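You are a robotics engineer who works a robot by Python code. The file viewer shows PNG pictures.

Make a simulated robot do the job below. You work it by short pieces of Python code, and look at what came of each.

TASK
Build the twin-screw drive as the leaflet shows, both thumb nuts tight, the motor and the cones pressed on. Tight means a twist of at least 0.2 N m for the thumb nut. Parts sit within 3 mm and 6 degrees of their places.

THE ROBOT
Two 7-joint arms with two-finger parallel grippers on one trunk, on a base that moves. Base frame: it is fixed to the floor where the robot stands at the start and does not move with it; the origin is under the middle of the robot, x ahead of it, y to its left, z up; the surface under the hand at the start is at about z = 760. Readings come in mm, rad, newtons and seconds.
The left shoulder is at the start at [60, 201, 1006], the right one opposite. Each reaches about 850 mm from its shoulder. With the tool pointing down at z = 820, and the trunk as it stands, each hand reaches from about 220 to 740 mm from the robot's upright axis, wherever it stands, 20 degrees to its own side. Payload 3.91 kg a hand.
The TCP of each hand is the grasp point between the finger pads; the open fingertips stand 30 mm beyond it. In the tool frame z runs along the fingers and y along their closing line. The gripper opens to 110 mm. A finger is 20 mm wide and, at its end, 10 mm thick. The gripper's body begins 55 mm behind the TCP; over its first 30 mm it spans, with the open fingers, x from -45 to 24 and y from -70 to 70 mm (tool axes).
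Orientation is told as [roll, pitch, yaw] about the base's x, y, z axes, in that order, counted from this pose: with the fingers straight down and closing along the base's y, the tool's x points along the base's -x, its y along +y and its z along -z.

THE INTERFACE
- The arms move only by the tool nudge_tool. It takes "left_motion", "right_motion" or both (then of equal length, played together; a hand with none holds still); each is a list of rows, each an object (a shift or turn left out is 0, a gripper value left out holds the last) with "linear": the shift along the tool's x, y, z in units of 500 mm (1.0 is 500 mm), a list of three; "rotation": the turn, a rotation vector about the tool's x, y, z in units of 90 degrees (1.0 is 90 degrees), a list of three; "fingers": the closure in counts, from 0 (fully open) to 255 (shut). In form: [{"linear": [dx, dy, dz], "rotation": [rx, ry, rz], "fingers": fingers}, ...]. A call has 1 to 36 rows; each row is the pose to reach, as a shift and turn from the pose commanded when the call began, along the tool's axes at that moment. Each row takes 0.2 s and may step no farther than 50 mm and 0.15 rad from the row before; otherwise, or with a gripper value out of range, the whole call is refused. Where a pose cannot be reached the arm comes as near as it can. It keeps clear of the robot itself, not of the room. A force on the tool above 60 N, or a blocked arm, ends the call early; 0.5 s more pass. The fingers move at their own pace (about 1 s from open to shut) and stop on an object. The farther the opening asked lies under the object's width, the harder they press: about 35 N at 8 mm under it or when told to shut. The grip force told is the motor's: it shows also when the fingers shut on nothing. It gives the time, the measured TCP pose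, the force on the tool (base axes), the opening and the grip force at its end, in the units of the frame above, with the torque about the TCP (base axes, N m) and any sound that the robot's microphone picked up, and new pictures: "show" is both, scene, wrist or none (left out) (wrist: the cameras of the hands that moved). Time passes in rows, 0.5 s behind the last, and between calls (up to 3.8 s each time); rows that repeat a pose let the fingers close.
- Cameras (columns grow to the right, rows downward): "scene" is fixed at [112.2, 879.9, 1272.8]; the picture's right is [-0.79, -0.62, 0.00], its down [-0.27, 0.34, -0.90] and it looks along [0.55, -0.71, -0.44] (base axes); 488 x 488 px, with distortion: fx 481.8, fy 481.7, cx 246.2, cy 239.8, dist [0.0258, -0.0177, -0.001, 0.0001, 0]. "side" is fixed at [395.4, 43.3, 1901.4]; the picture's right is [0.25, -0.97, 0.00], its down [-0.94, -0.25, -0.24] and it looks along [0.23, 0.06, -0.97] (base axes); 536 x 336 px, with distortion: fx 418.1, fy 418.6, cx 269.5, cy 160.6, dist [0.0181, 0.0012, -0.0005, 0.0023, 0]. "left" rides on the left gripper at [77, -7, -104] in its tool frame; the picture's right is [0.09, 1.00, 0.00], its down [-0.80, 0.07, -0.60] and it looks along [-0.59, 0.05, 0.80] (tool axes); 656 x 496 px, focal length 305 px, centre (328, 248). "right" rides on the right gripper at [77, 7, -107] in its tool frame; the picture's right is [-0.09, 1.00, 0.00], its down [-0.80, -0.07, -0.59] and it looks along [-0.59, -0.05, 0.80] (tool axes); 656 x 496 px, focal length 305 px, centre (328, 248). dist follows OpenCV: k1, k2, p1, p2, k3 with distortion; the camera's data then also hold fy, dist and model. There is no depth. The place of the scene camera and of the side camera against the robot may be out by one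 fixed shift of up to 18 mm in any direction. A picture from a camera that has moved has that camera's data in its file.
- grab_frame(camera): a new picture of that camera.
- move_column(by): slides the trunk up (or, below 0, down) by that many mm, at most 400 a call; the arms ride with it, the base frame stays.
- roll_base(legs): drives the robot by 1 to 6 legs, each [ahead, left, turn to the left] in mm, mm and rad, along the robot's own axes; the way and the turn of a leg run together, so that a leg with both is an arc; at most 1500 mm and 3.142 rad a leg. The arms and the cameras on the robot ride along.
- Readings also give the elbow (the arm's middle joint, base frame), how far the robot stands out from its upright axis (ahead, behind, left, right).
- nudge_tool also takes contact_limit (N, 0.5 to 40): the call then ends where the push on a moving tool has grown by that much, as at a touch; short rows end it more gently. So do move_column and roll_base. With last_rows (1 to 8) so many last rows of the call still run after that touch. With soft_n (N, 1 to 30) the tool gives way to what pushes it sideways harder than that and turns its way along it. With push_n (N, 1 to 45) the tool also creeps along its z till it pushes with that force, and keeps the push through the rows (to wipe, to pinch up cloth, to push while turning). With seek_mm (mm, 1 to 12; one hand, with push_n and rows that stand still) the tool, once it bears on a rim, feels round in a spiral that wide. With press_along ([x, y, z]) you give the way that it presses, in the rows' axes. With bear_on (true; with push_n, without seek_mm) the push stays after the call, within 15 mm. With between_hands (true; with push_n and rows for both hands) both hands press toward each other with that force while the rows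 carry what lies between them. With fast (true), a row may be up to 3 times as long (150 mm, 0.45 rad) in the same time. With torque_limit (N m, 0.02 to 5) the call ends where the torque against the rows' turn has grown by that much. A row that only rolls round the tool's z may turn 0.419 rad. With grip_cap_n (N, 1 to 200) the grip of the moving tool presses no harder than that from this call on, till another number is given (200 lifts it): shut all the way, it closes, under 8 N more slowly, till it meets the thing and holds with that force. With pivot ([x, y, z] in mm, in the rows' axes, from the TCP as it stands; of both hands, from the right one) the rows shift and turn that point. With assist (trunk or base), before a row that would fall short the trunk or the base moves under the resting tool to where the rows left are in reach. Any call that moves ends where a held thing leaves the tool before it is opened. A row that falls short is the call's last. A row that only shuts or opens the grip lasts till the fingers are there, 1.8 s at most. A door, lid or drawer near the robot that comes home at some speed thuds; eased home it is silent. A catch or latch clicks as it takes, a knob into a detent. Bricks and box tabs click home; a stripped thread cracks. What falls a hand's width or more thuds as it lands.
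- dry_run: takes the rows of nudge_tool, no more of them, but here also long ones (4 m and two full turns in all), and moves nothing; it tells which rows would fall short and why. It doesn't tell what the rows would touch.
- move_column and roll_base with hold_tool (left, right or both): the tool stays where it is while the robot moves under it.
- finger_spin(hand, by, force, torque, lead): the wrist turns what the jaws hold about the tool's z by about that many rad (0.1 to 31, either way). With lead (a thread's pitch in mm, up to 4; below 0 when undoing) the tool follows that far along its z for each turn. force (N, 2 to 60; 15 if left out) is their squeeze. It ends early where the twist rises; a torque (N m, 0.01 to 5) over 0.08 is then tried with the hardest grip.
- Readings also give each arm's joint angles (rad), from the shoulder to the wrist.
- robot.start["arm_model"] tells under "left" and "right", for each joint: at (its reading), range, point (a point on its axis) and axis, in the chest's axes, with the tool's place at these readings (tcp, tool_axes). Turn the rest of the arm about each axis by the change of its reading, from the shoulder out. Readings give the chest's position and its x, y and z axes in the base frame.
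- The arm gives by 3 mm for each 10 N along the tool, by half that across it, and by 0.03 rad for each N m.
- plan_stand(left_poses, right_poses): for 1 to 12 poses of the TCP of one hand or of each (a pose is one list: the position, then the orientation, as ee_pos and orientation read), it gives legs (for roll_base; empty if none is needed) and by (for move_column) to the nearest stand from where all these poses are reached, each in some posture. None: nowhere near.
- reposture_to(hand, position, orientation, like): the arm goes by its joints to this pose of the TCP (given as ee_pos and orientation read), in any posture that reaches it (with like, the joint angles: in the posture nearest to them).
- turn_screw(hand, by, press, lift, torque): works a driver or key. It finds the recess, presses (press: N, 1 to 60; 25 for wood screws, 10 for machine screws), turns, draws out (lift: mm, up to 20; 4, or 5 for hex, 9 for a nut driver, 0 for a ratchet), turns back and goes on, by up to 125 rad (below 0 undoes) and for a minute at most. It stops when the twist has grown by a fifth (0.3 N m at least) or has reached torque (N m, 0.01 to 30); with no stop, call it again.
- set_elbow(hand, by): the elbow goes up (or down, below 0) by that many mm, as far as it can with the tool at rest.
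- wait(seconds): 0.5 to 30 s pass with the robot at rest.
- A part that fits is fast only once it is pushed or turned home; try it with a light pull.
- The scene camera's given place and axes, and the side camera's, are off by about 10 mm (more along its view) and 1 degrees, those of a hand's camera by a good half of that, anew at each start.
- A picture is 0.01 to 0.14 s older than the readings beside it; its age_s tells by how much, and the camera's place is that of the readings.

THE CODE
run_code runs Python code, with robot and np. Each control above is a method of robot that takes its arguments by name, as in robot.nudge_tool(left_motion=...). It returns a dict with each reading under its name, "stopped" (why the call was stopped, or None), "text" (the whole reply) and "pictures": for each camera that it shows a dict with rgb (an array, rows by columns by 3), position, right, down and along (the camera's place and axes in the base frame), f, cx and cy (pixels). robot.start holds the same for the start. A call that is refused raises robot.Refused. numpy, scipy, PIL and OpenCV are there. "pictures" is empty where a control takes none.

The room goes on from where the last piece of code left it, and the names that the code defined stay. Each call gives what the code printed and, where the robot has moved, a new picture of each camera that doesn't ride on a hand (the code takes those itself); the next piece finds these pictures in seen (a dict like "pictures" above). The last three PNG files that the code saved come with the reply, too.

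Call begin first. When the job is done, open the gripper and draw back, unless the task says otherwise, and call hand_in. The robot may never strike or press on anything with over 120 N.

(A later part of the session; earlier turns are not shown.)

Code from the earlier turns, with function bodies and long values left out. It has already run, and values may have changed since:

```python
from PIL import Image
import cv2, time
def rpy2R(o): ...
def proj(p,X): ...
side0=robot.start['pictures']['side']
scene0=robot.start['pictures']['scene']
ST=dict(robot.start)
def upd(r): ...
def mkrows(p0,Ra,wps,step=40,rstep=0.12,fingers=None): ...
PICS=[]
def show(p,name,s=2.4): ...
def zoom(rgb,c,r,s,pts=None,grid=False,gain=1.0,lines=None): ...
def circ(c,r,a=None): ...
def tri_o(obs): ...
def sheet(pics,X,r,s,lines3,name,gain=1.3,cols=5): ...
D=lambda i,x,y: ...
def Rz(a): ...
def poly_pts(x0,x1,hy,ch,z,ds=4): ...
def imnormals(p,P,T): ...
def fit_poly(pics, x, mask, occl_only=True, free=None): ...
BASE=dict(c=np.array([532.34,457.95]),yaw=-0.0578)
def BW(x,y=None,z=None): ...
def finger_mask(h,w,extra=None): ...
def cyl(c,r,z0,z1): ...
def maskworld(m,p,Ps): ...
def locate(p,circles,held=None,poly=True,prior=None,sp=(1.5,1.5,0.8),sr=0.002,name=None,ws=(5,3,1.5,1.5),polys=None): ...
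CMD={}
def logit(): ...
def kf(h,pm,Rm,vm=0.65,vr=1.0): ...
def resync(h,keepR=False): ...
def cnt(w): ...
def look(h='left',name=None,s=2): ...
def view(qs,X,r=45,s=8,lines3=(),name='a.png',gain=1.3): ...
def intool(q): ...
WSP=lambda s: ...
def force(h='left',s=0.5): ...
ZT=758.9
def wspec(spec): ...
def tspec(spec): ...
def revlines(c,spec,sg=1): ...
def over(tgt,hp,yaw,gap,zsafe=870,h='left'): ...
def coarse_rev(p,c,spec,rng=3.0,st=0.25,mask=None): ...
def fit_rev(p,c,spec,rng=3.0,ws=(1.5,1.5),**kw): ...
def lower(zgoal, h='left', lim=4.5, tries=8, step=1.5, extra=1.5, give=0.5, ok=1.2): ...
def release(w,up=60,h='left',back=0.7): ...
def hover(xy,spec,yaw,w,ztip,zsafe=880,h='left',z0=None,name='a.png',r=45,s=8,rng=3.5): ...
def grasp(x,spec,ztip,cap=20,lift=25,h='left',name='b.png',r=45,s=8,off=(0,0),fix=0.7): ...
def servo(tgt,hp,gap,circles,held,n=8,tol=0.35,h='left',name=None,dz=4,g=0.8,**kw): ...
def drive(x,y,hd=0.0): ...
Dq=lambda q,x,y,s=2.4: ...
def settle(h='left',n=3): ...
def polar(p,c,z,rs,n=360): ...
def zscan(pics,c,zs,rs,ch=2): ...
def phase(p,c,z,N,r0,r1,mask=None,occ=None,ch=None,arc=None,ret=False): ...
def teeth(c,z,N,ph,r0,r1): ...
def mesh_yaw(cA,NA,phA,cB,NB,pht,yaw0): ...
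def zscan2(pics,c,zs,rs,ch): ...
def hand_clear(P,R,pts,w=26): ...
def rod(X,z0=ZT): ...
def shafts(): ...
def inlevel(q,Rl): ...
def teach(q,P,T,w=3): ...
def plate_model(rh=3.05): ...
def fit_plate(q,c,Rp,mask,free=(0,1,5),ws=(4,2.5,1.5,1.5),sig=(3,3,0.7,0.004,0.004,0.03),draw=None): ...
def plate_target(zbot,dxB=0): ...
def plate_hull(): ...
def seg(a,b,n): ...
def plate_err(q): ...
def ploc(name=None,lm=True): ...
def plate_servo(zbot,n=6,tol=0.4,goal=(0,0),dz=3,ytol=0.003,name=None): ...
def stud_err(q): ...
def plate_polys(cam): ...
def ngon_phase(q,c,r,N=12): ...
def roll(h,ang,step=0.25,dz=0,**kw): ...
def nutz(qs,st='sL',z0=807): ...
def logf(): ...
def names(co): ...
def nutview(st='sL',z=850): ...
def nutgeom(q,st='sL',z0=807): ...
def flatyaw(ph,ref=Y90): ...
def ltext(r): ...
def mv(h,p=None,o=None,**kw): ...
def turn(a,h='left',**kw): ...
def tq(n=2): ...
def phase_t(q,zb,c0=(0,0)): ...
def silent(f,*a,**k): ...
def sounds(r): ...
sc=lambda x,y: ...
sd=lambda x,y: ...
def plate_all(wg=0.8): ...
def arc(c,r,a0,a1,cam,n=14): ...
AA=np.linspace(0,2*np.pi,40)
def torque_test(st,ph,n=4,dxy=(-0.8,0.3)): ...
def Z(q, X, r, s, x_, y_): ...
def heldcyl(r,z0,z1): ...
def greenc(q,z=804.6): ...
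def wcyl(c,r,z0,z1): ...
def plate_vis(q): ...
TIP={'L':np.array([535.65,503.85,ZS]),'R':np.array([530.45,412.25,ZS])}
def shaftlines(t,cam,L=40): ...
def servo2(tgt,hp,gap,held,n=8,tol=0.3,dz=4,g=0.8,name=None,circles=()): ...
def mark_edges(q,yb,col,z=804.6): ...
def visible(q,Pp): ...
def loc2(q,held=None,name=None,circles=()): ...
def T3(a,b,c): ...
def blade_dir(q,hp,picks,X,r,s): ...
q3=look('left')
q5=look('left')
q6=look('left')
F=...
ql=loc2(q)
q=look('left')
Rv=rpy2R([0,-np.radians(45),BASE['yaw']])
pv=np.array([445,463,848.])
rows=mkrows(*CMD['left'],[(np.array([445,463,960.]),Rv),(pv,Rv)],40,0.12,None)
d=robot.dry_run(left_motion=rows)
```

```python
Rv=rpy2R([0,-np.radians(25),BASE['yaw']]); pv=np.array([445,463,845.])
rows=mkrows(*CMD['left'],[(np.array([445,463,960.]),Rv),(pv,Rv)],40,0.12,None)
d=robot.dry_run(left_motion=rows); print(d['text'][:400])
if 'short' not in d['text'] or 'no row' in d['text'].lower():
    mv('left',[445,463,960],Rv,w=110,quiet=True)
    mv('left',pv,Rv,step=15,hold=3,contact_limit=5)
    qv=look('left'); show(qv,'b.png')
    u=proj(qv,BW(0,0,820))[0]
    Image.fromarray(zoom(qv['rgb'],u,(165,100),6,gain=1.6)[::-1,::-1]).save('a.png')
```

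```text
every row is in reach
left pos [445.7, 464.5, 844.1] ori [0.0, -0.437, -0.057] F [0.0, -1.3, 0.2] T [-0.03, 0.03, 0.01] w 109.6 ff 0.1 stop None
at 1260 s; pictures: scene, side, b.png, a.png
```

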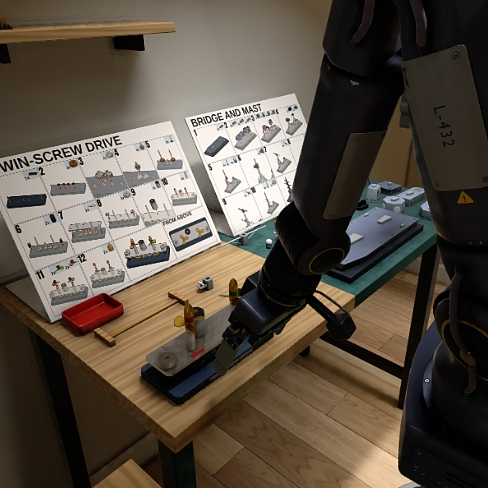

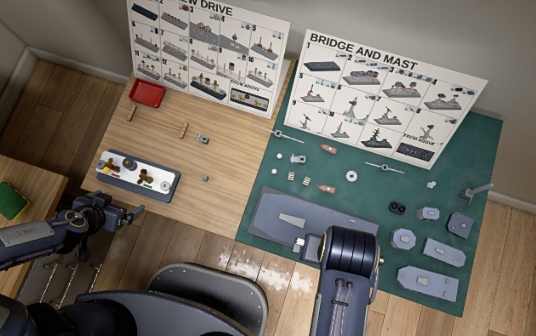

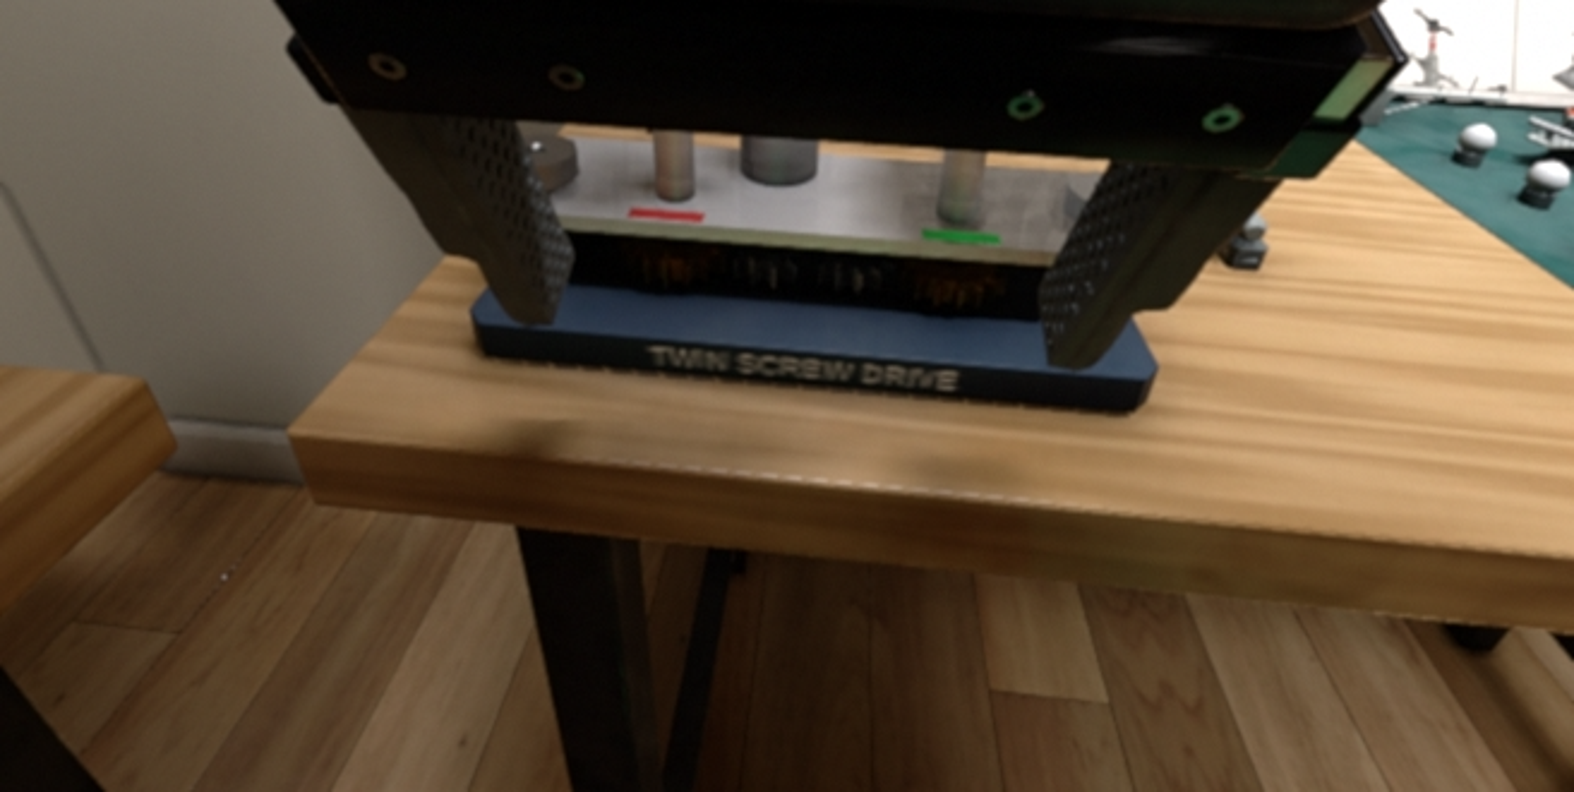

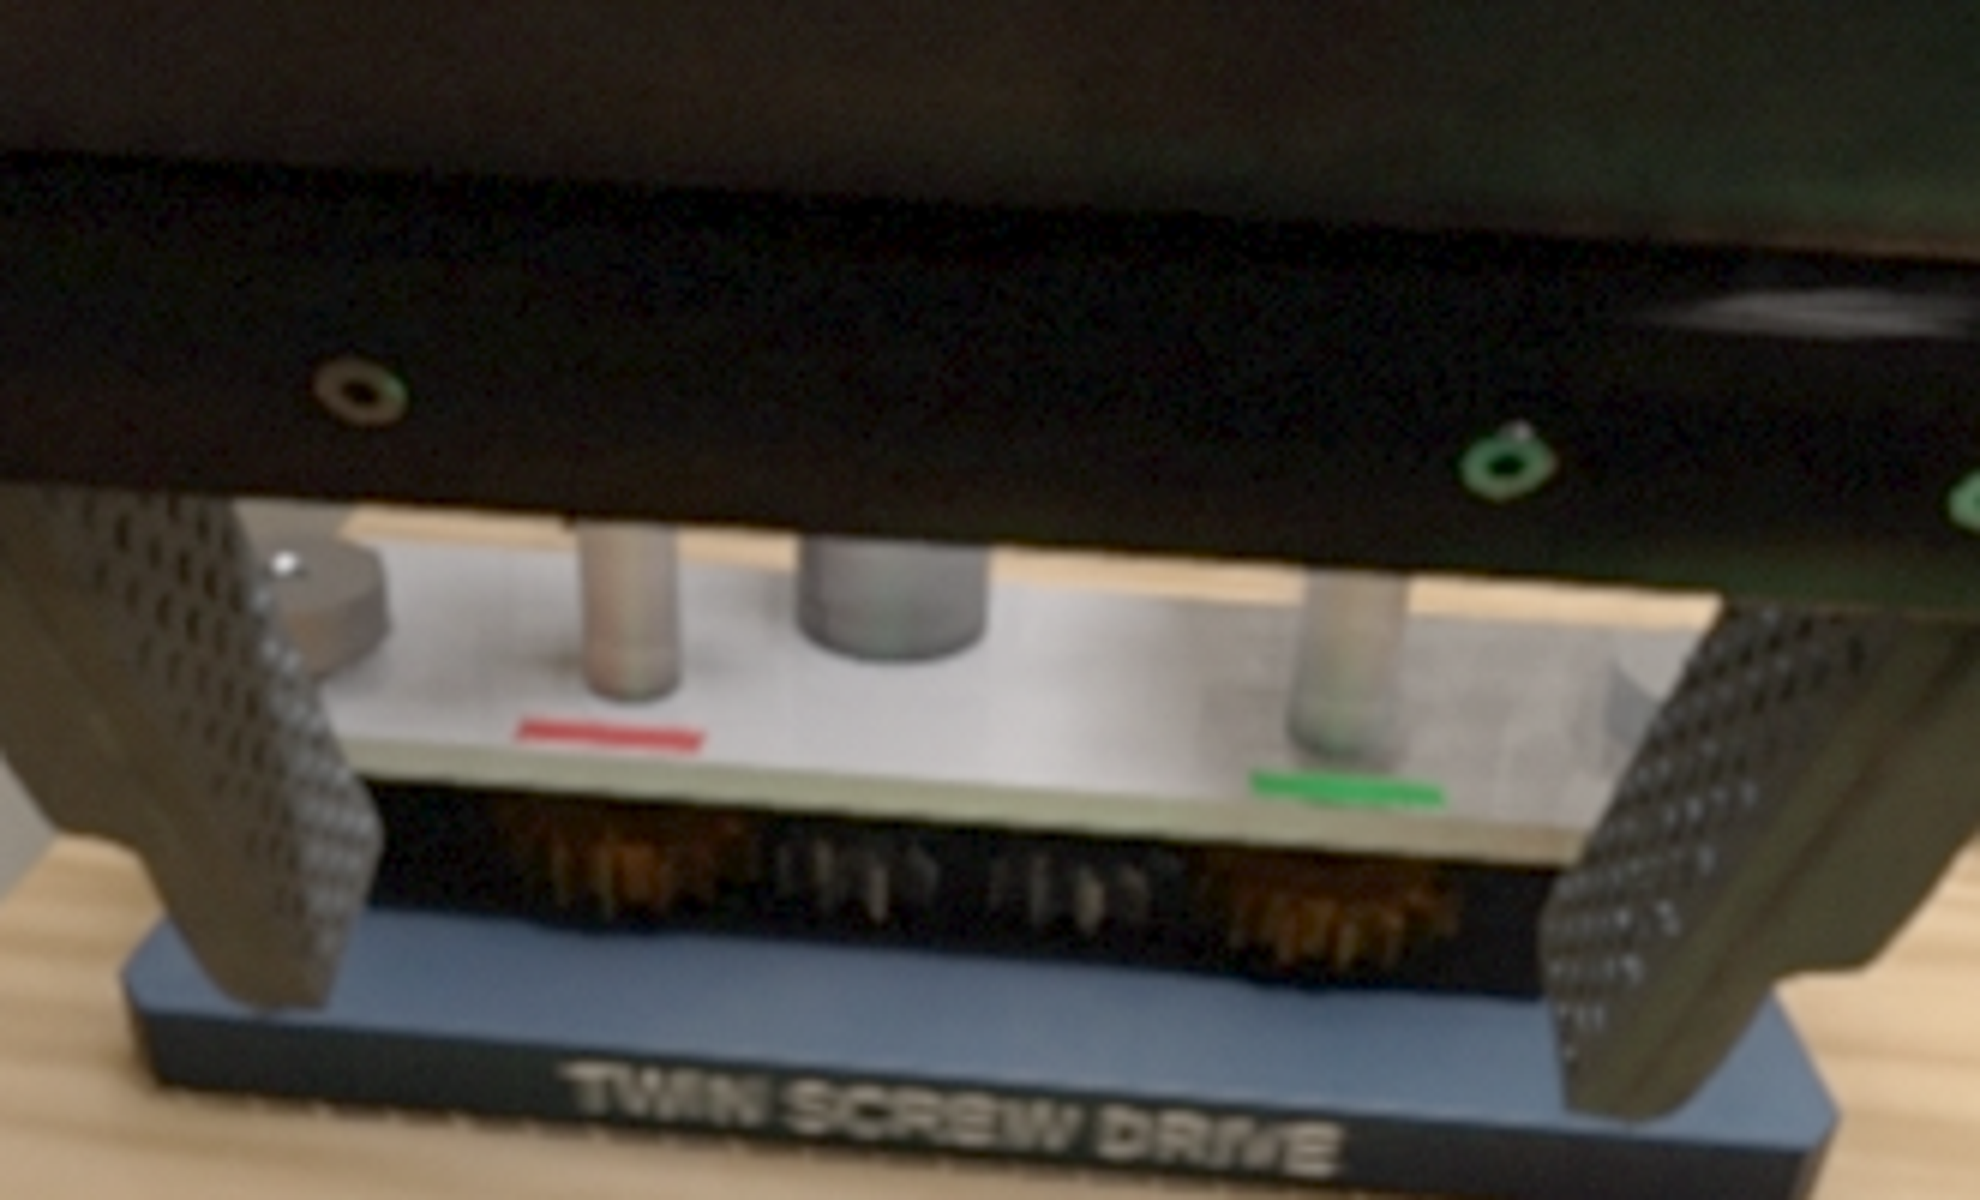

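```python
ims=[]
for yb in (55,-60):
    mv('left',pv+[0.058*yb,yb,5],Rv,step=15,hold=3,contact_limit=5,quiet=True)
    q=look('left'); ims.append(view(q,BW(0,np.sign(yb)*88,803),45,10,name=None,gain=1.8))
Image.fromarray(np.hstack(ims)).save('a.png')
mv('left',pv+[0,0,68],Rv,step=15,hold=3,contact_limit=5,quiet=True)
q=look('left'); u=proj(q,BW(0,0,835))[0]
Image.fromarray(zoom(q['rgb'],u,(150,80),6,gain=1.6)[::-1,::-1]).save('b.png')
```

```text
at 1272 s; pictures: scene, side, a.png, b.png
```

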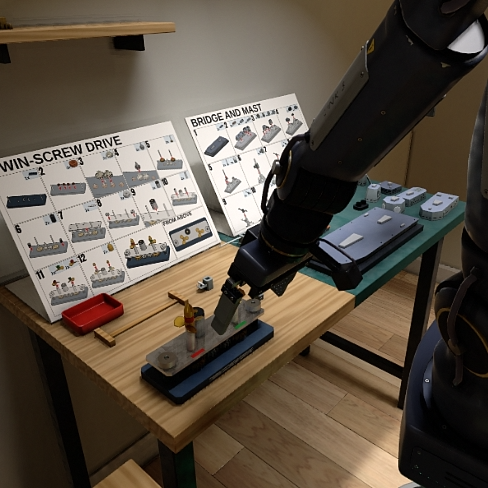

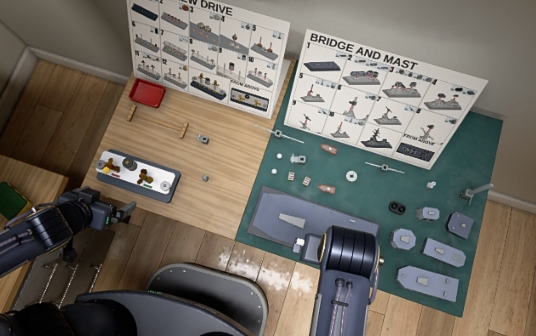

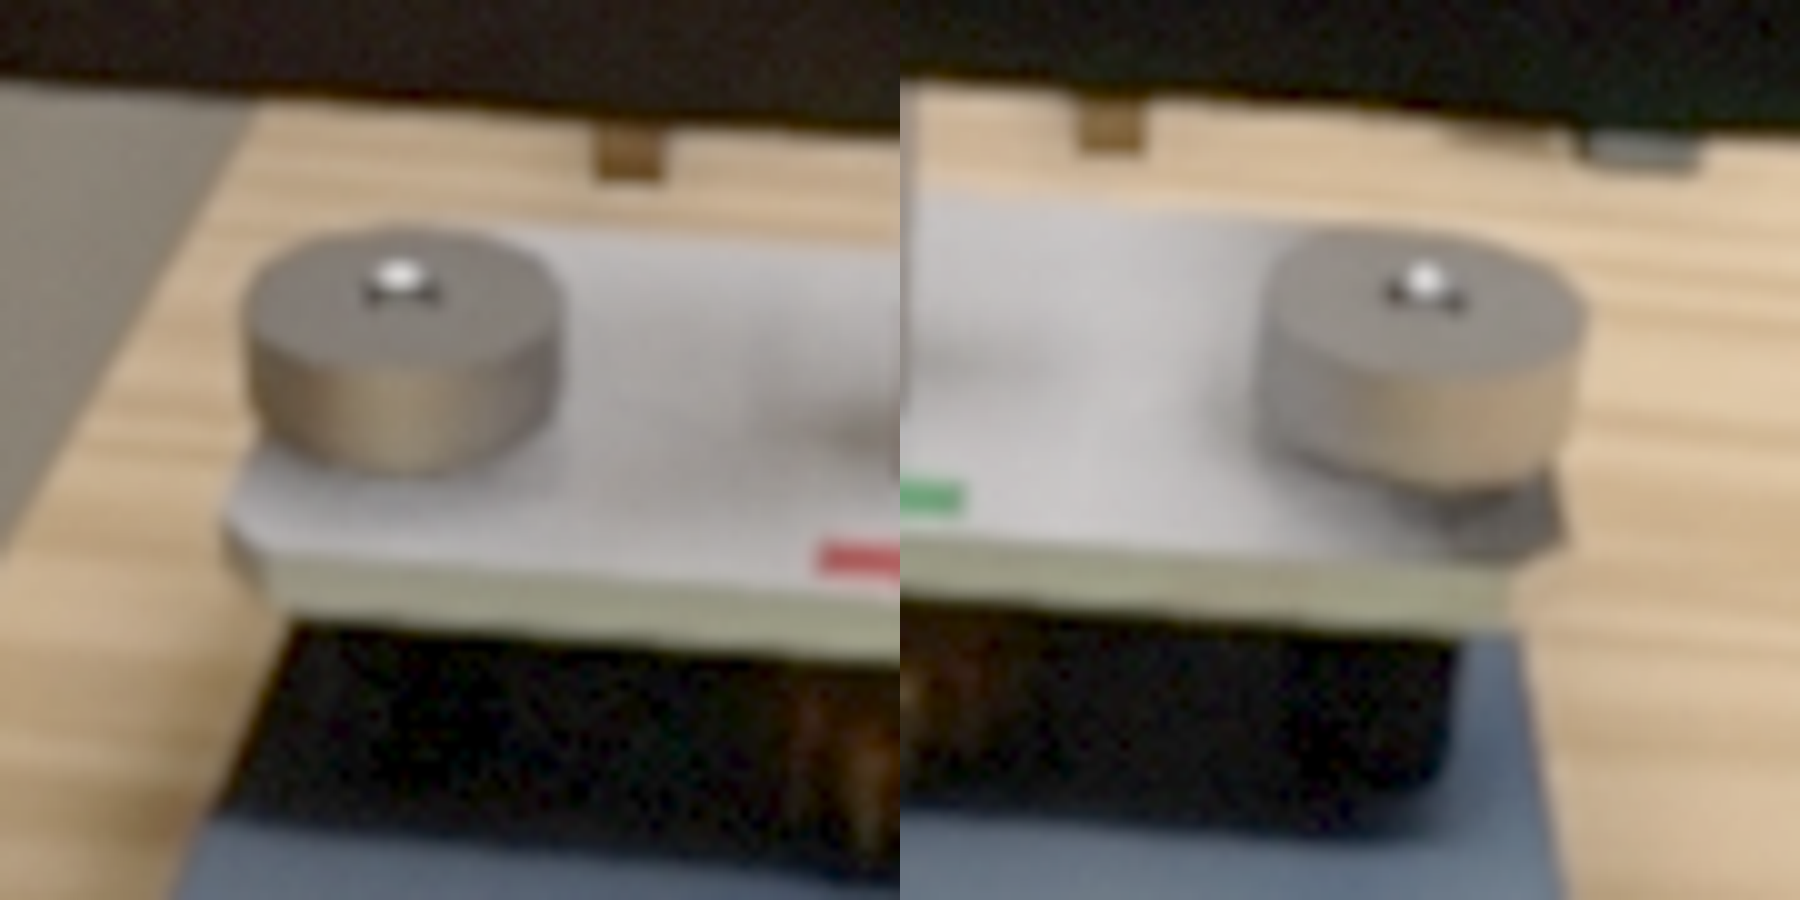

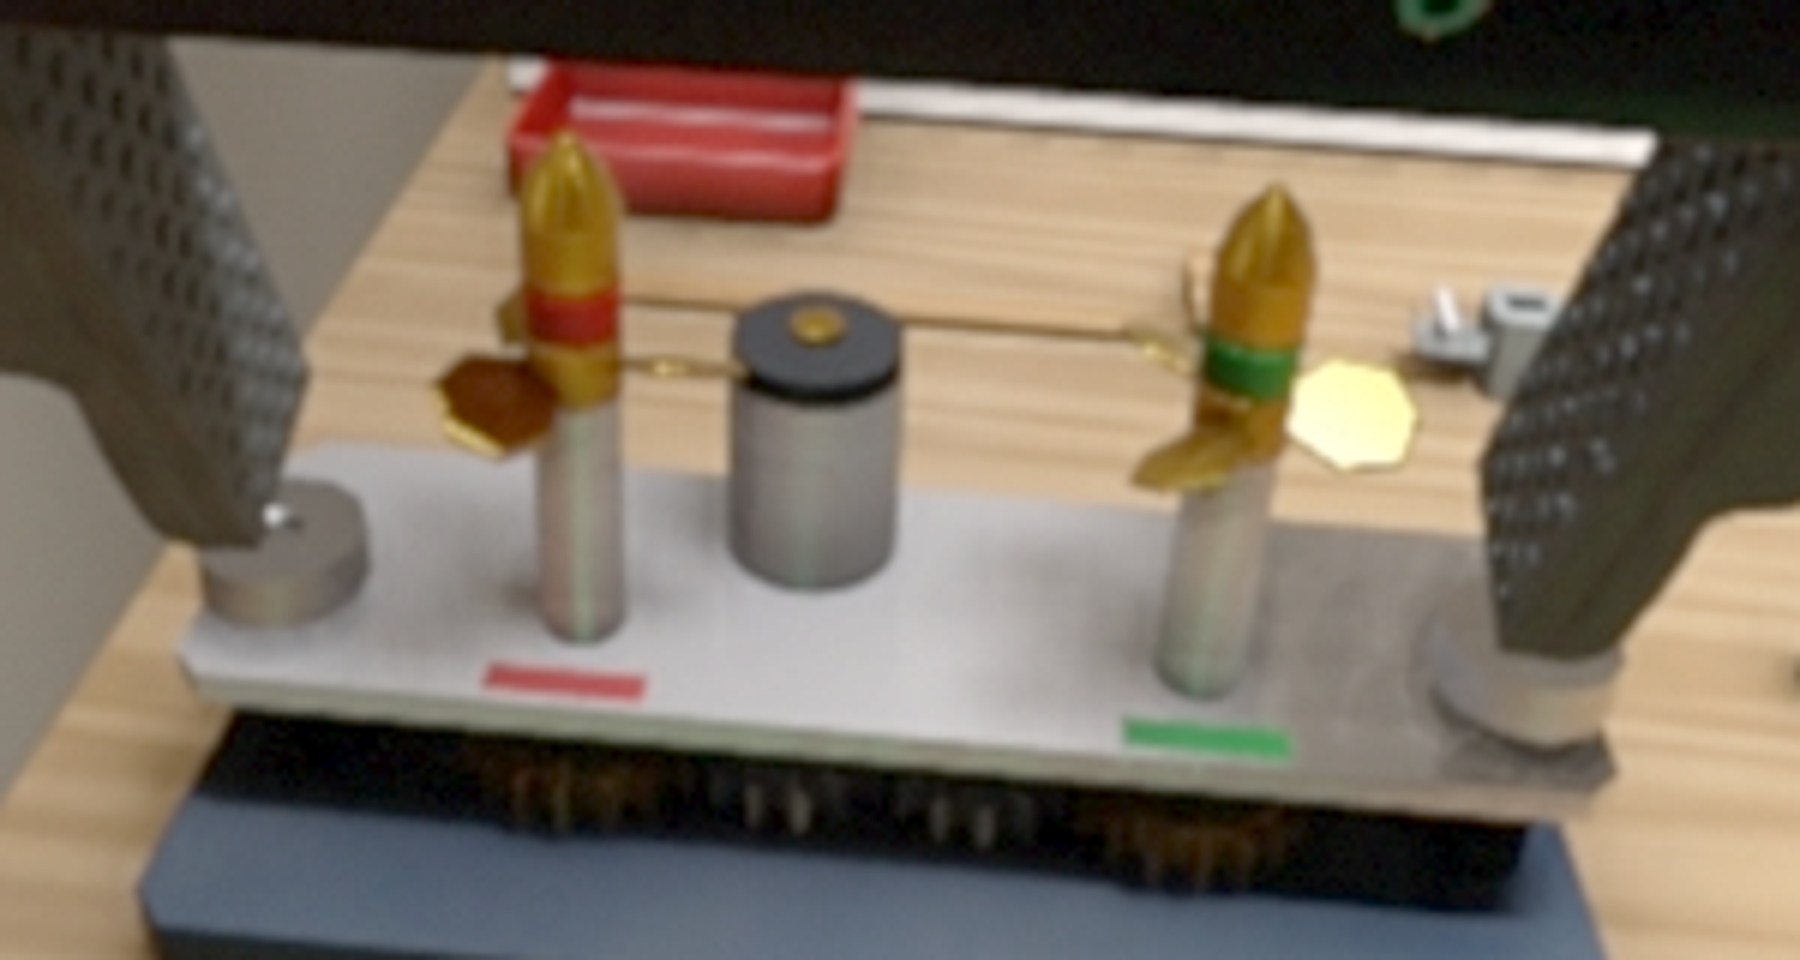

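```python
qA,qB=PICS[-3],PICS[-2]
ims=[]
for q_,sg in ((qA,1),(qB,-1)):
    c_=BW(0,sg*92,0)
    Ls=[circ(np.r_[c_[:2],z_],12.5,AA) for z_ in (804.6,816.3)]+[np.array([BW(-18.35,y_,z_) for y_ in (sg*40,sg*99)]) for z_ in (804.6,799.6)]+[np.array([BW(40.35,y_,804.6) for y_ in (sg*40,sg*99)])]+[circ(BW(0,sg*46,804.6),6.4,AA)]
    u=proj(q_,BW(0,sg*72,803))[0]
    ims.append(zoom(q_['rgb'],u,(65,32),14,gain=1.8,lines=[proj(q_,L_) for L_ in Ls])[::-1,::-1])
    print(q_['position'])
Image.fromarray(ims[0]).save('a.png'); Image.fromarray(ims[1]).save('b.png')
```

```text
[325.39791855 520.0796969  925.37661389]
[318.05292384 405.50069944 925.58979024]
at 1272 s; pictures: a.png, b.png
```

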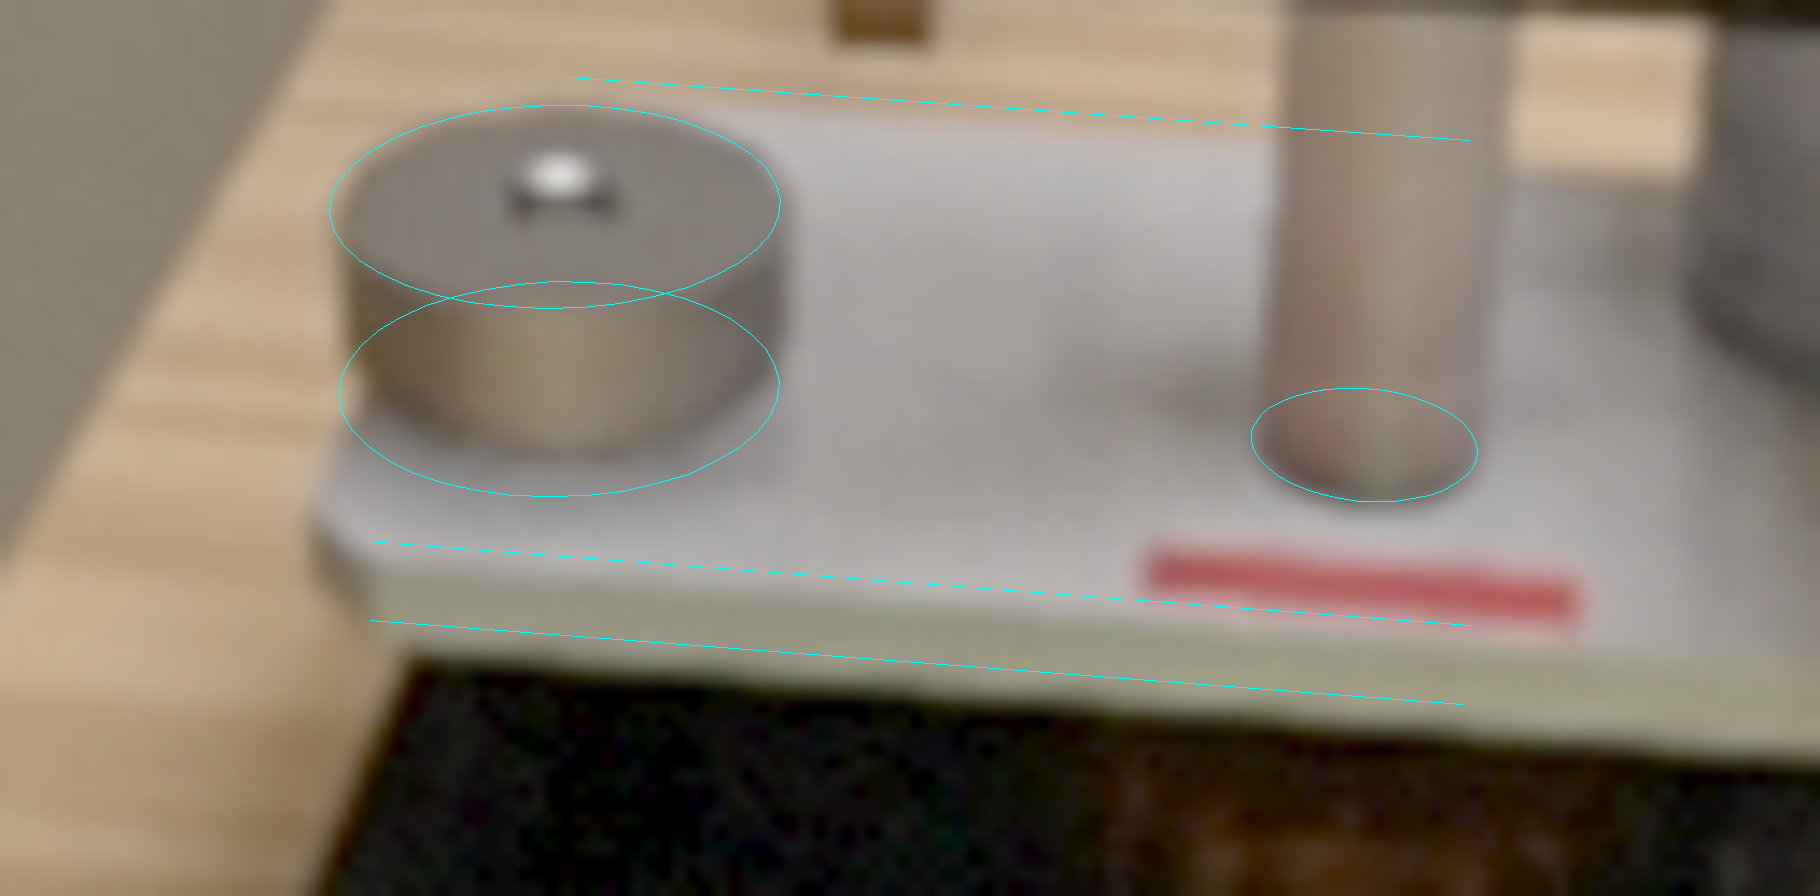

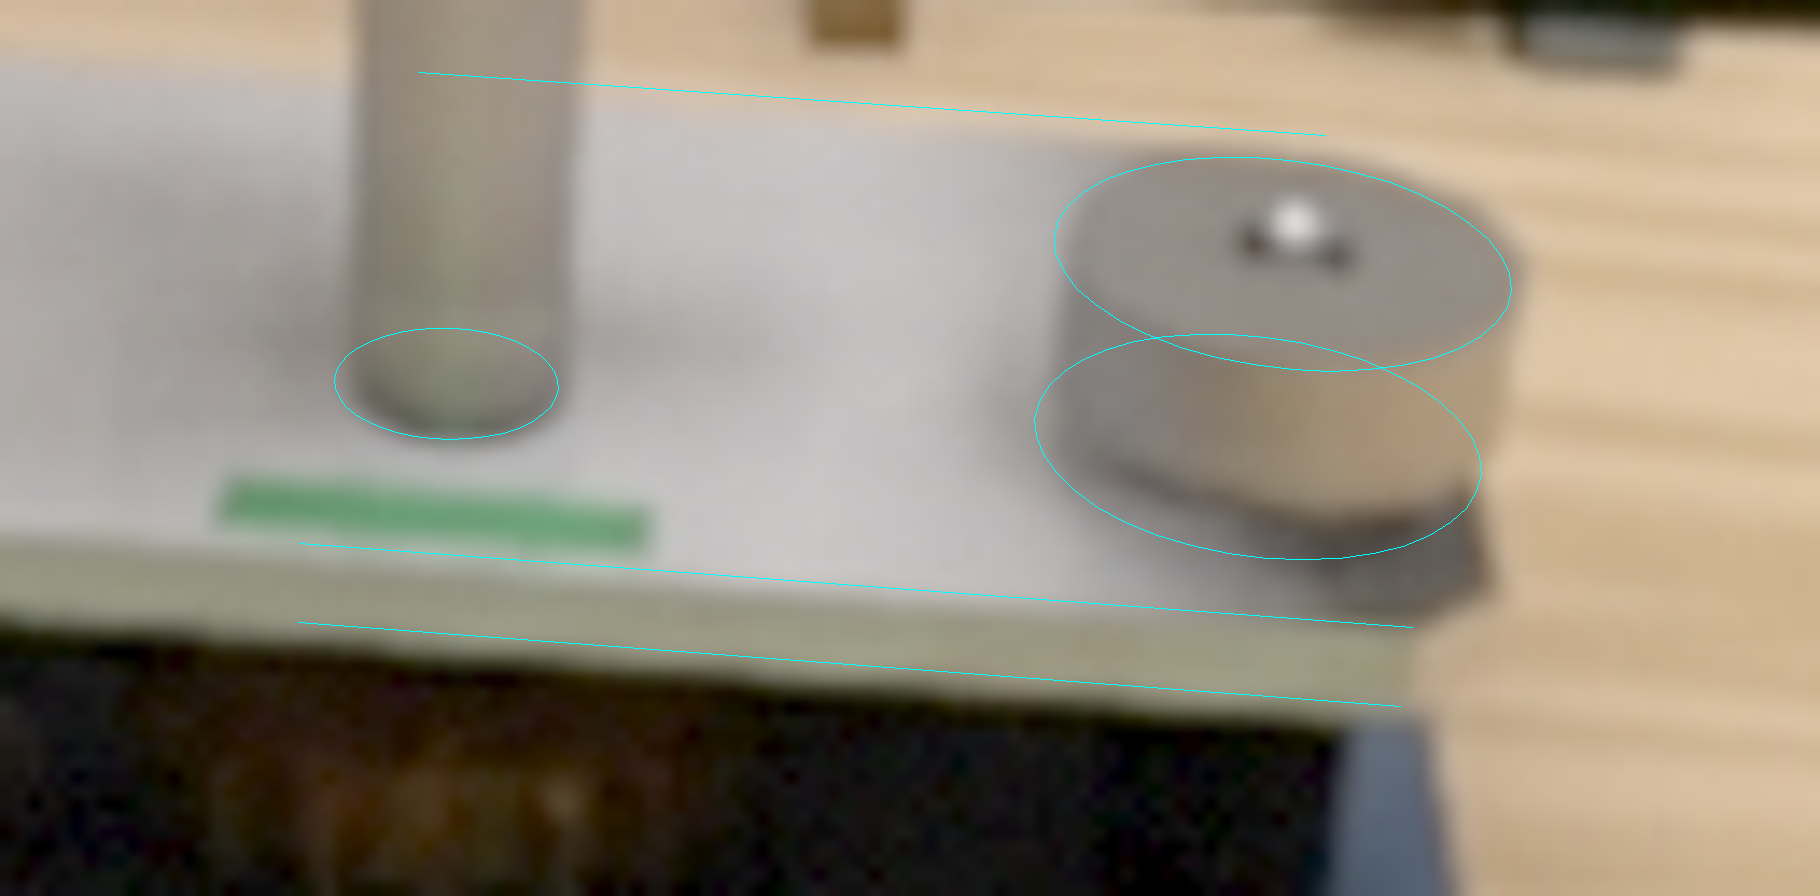

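```python
nb=np.array([747.6,284.4,ZT]); c_=[]
for i,p_ in enumerate(PICS[:283]):
    if not isinstance(p_,dict) or 'P' not in p_ or p_.get('hand')!='left': continue
    d_=nb+[0,0,6]-p_['position']; 
    if d_@p_['along']<50: continue
    u=proj(p_,nb+[0,0,6])[0]
    if 20<u[0]<636 and 20<u[1]<262:
        c_.append((round(np.degrees(np.arcsin(-d_[2]/np.linalg.norm(d_))),1),round(np.linalg.norm(d_)),i,u.round()))
c_.sort(key=lambda t:t[0]); print(c_[:25])
sel=[t for t in c_ if t[1]<330][:8]
ims=[]
for t in sel:
    p_=PICS[t[2]]
    ims.append(view(p_,nb+[0,0,6],22,10,lines3=[circ(nb,12.5,AA),circ(nb+[0,0,12.6],12.5,AA)],name=None,gain=1.6))
while len(ims)<8: ims.append(ims[0]*0)
Image.fromarray(np.vstack([np.hstack(ims[:4]),np.hstack(ims[4:8])])).save('a.png'); print(sel)
Image.fromarray(zoom(scene0['rgb'],(194,269),(22,14),30,gain=1.3)).save('b.png')
```

```text
[(np.float64(39.3), 355, 99, array([106., 259.])), (np.float64(43.6), 527, 216, array([156., 175.])), (np.float64(43.7), 528, 215, array([157., 174.])), (np.float64(43.7), 528, 217, array([157., 174.])), (np.float64(47.6), 427, 91, array([104., 185.])), (np.float64(47.8), 428, 90, array([105., 184.])), (np.float64(47.8), 428, 92, array([105., 184.])), (np.float64(48.7), 512, 182, array([134., 201.])), (np.float64(48.8), 513, 181, array([134., 200.])), (np.float64(48.8), 514, 183, array([135., 200.])), (np.float64(51.1), 309, 226, array([104., 150.])), (np.float64(52.3), 408, 184, array([47., 50.])), (np.float64(59.0), 282, 144, array([272., 108.])), (np.float64(62.0), 185, 148, array([201., 147.])), (np.float64(62.1), 184, 149, array([202., 148.])), (np.float64(62.2), 184, 147, array([204., 149.])), (np.float64(62.4), 188, 154, array([205., 146.])), (np.float64(62.6), 188, 153, array([204., 144.])), (np.float64(62.7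), 187, 155, array([205., 145.])), (np.float64(63.1), 191, 152, array([207., 143.])), (np.float64(63.4), 196, 146, array([206., 140.])), (np.float64(64.2), 182, 282, array([323., 190.])), (np.float64(65.2), 206, 151, array([216., 134.])), (np.float64(65.3), 207, 150, array([216., 134.])), (np.float64(65.8), 210, 156, array([218., 132.]))]
[(np.float64(51.1), 309, 226, array([104., 150.])), (np.float64(59.0), 282, 144, array([272., 108.])), (np.float64(62.0), 185, 148, array([201., 147.])), (np.float64(62.1), 184, 149, array([202., 148.])), (np.float64(62.2), 184, 147, array([204., 149.])), (np.float64(62.4), 188, 154, array([205., 146.])), (np.float64(62.6), 188, 153, array([204., 144.])), (np.float64(62.7), 187, 155, array([205., 145.]))]
at 1272 s; pictures: a.png, b.png
```

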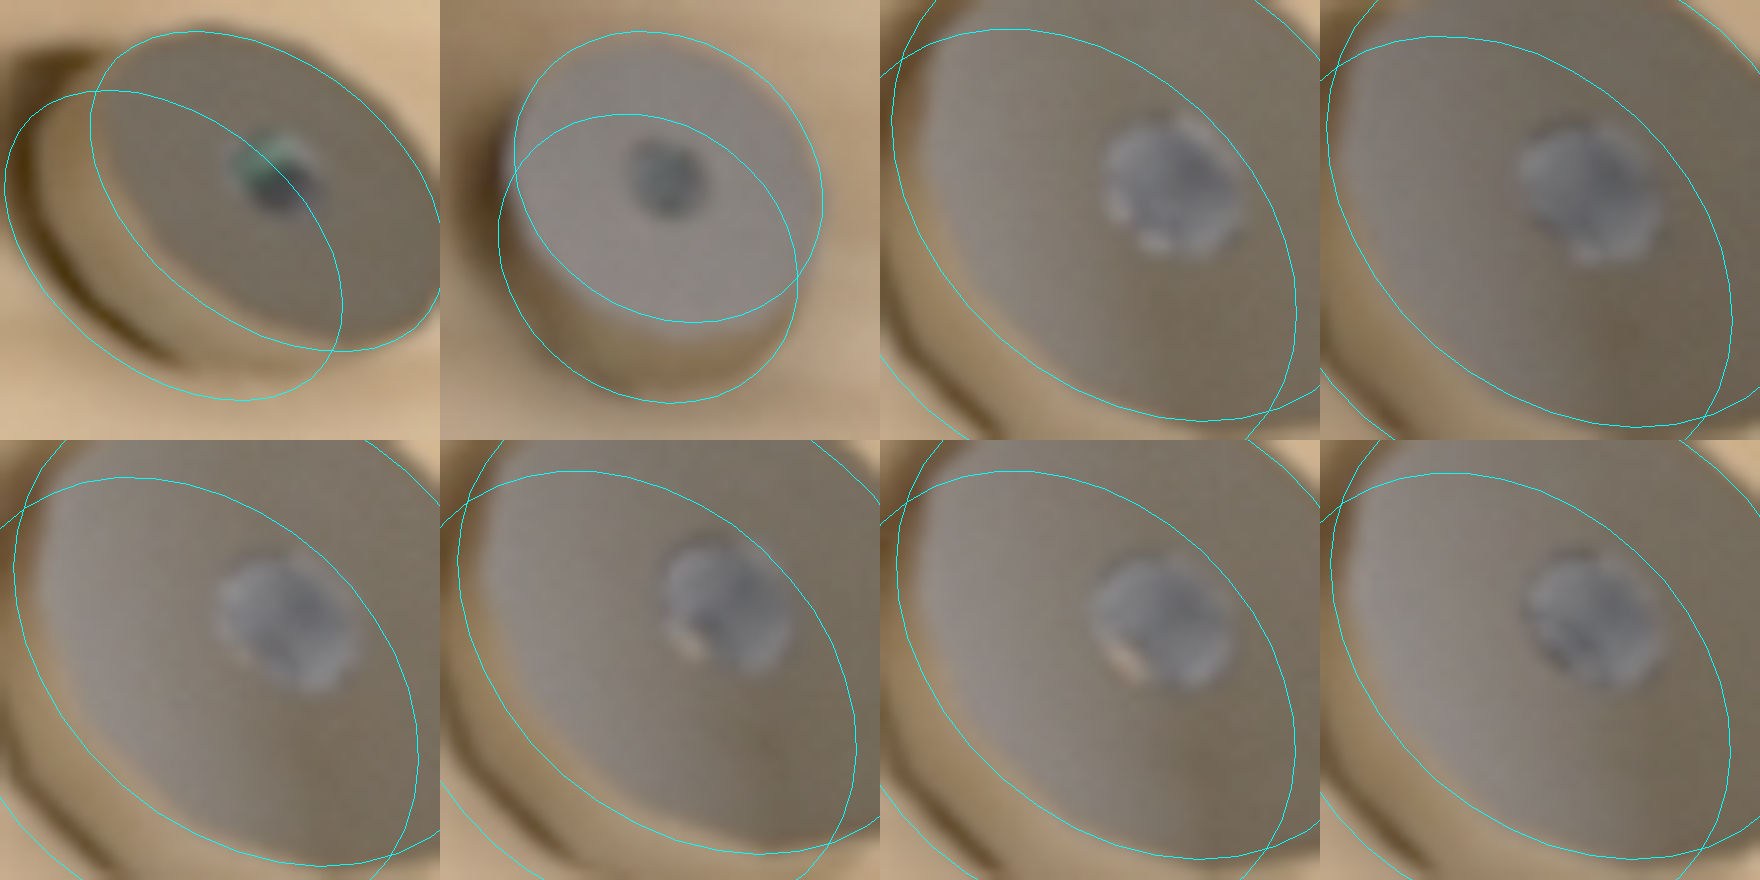

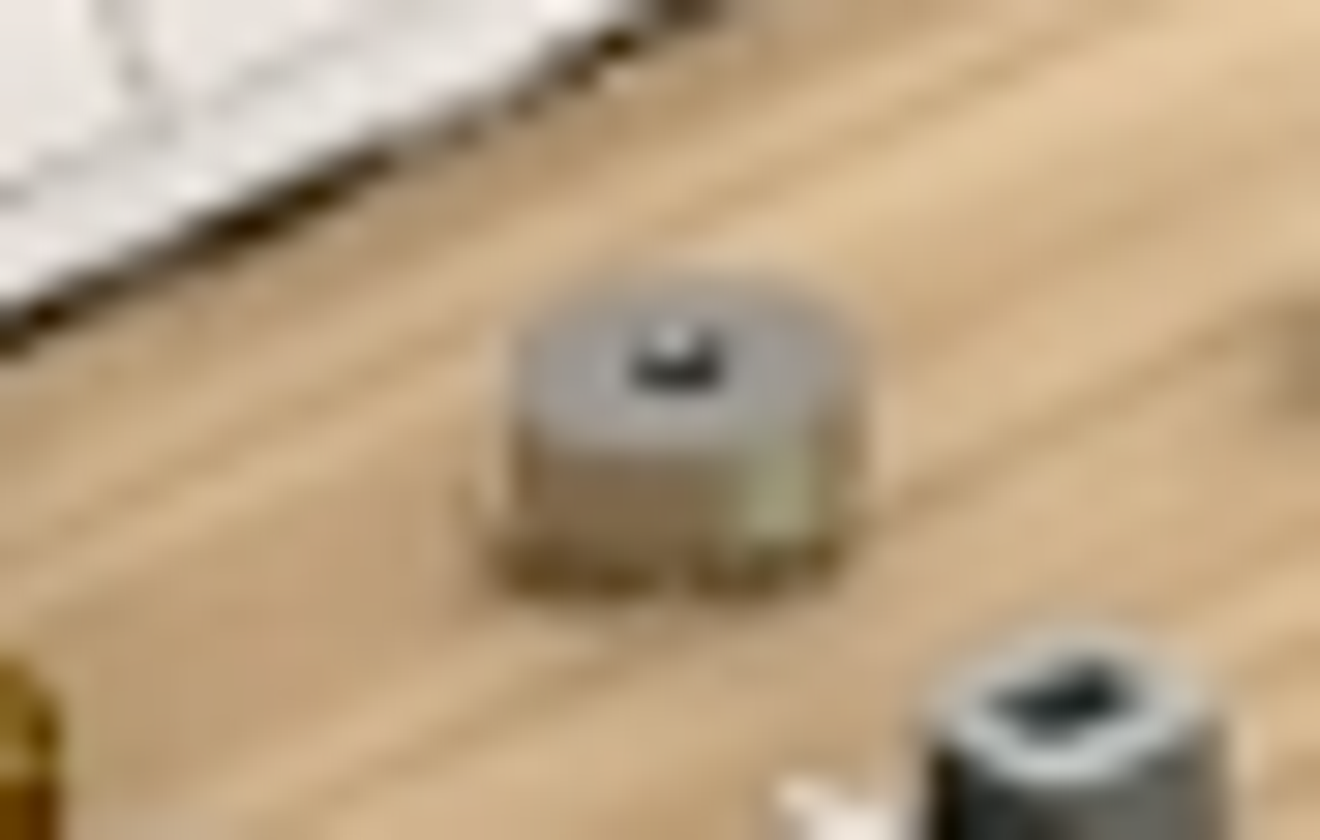

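```python
mv('left',[440,463,1000],Rv,step=25,quiet=True,hold=0)
mv('left',[400,470,1080],[0,0,0],w=110,hold=2)
r=upd(robot.wait(seconds=2)); print(sounds(r),ST['left_width'],ST['right_width'],ST['right_ee_pos'])
s1=robot.grab_frame(camera='side')['pictures']['side']['rgb']; s2=robot.grab_frame(camera='scene')['pictures']['scene']['rgb']
up=lambda a,k:cv2.resize(a,None,fx=k,fy=k,interpolation=cv2.INTER_CUBIC)
Image.fromarray(np.vstack([up(side0['rgb'][60:330,0:520],2.6),up(s1[60:330,0:520],2.6)])).save('a.png')
Image.fromarray(up(s2[225:415,40:320],6)).save('b.png')
```

```text
left pos [400.4, 468.9, 1079.8] ori [-0.005, -0.003, -0.003] F [0.0, -0.8, -0.2] T [0.04, 0.0, 0.01] w 109.6 ff 0.0 stop None
[] 109.6 110.2 [445.8, -54.9, 1080.5]
at 1277 s; pictures: scene, side, a.png, b.png
```

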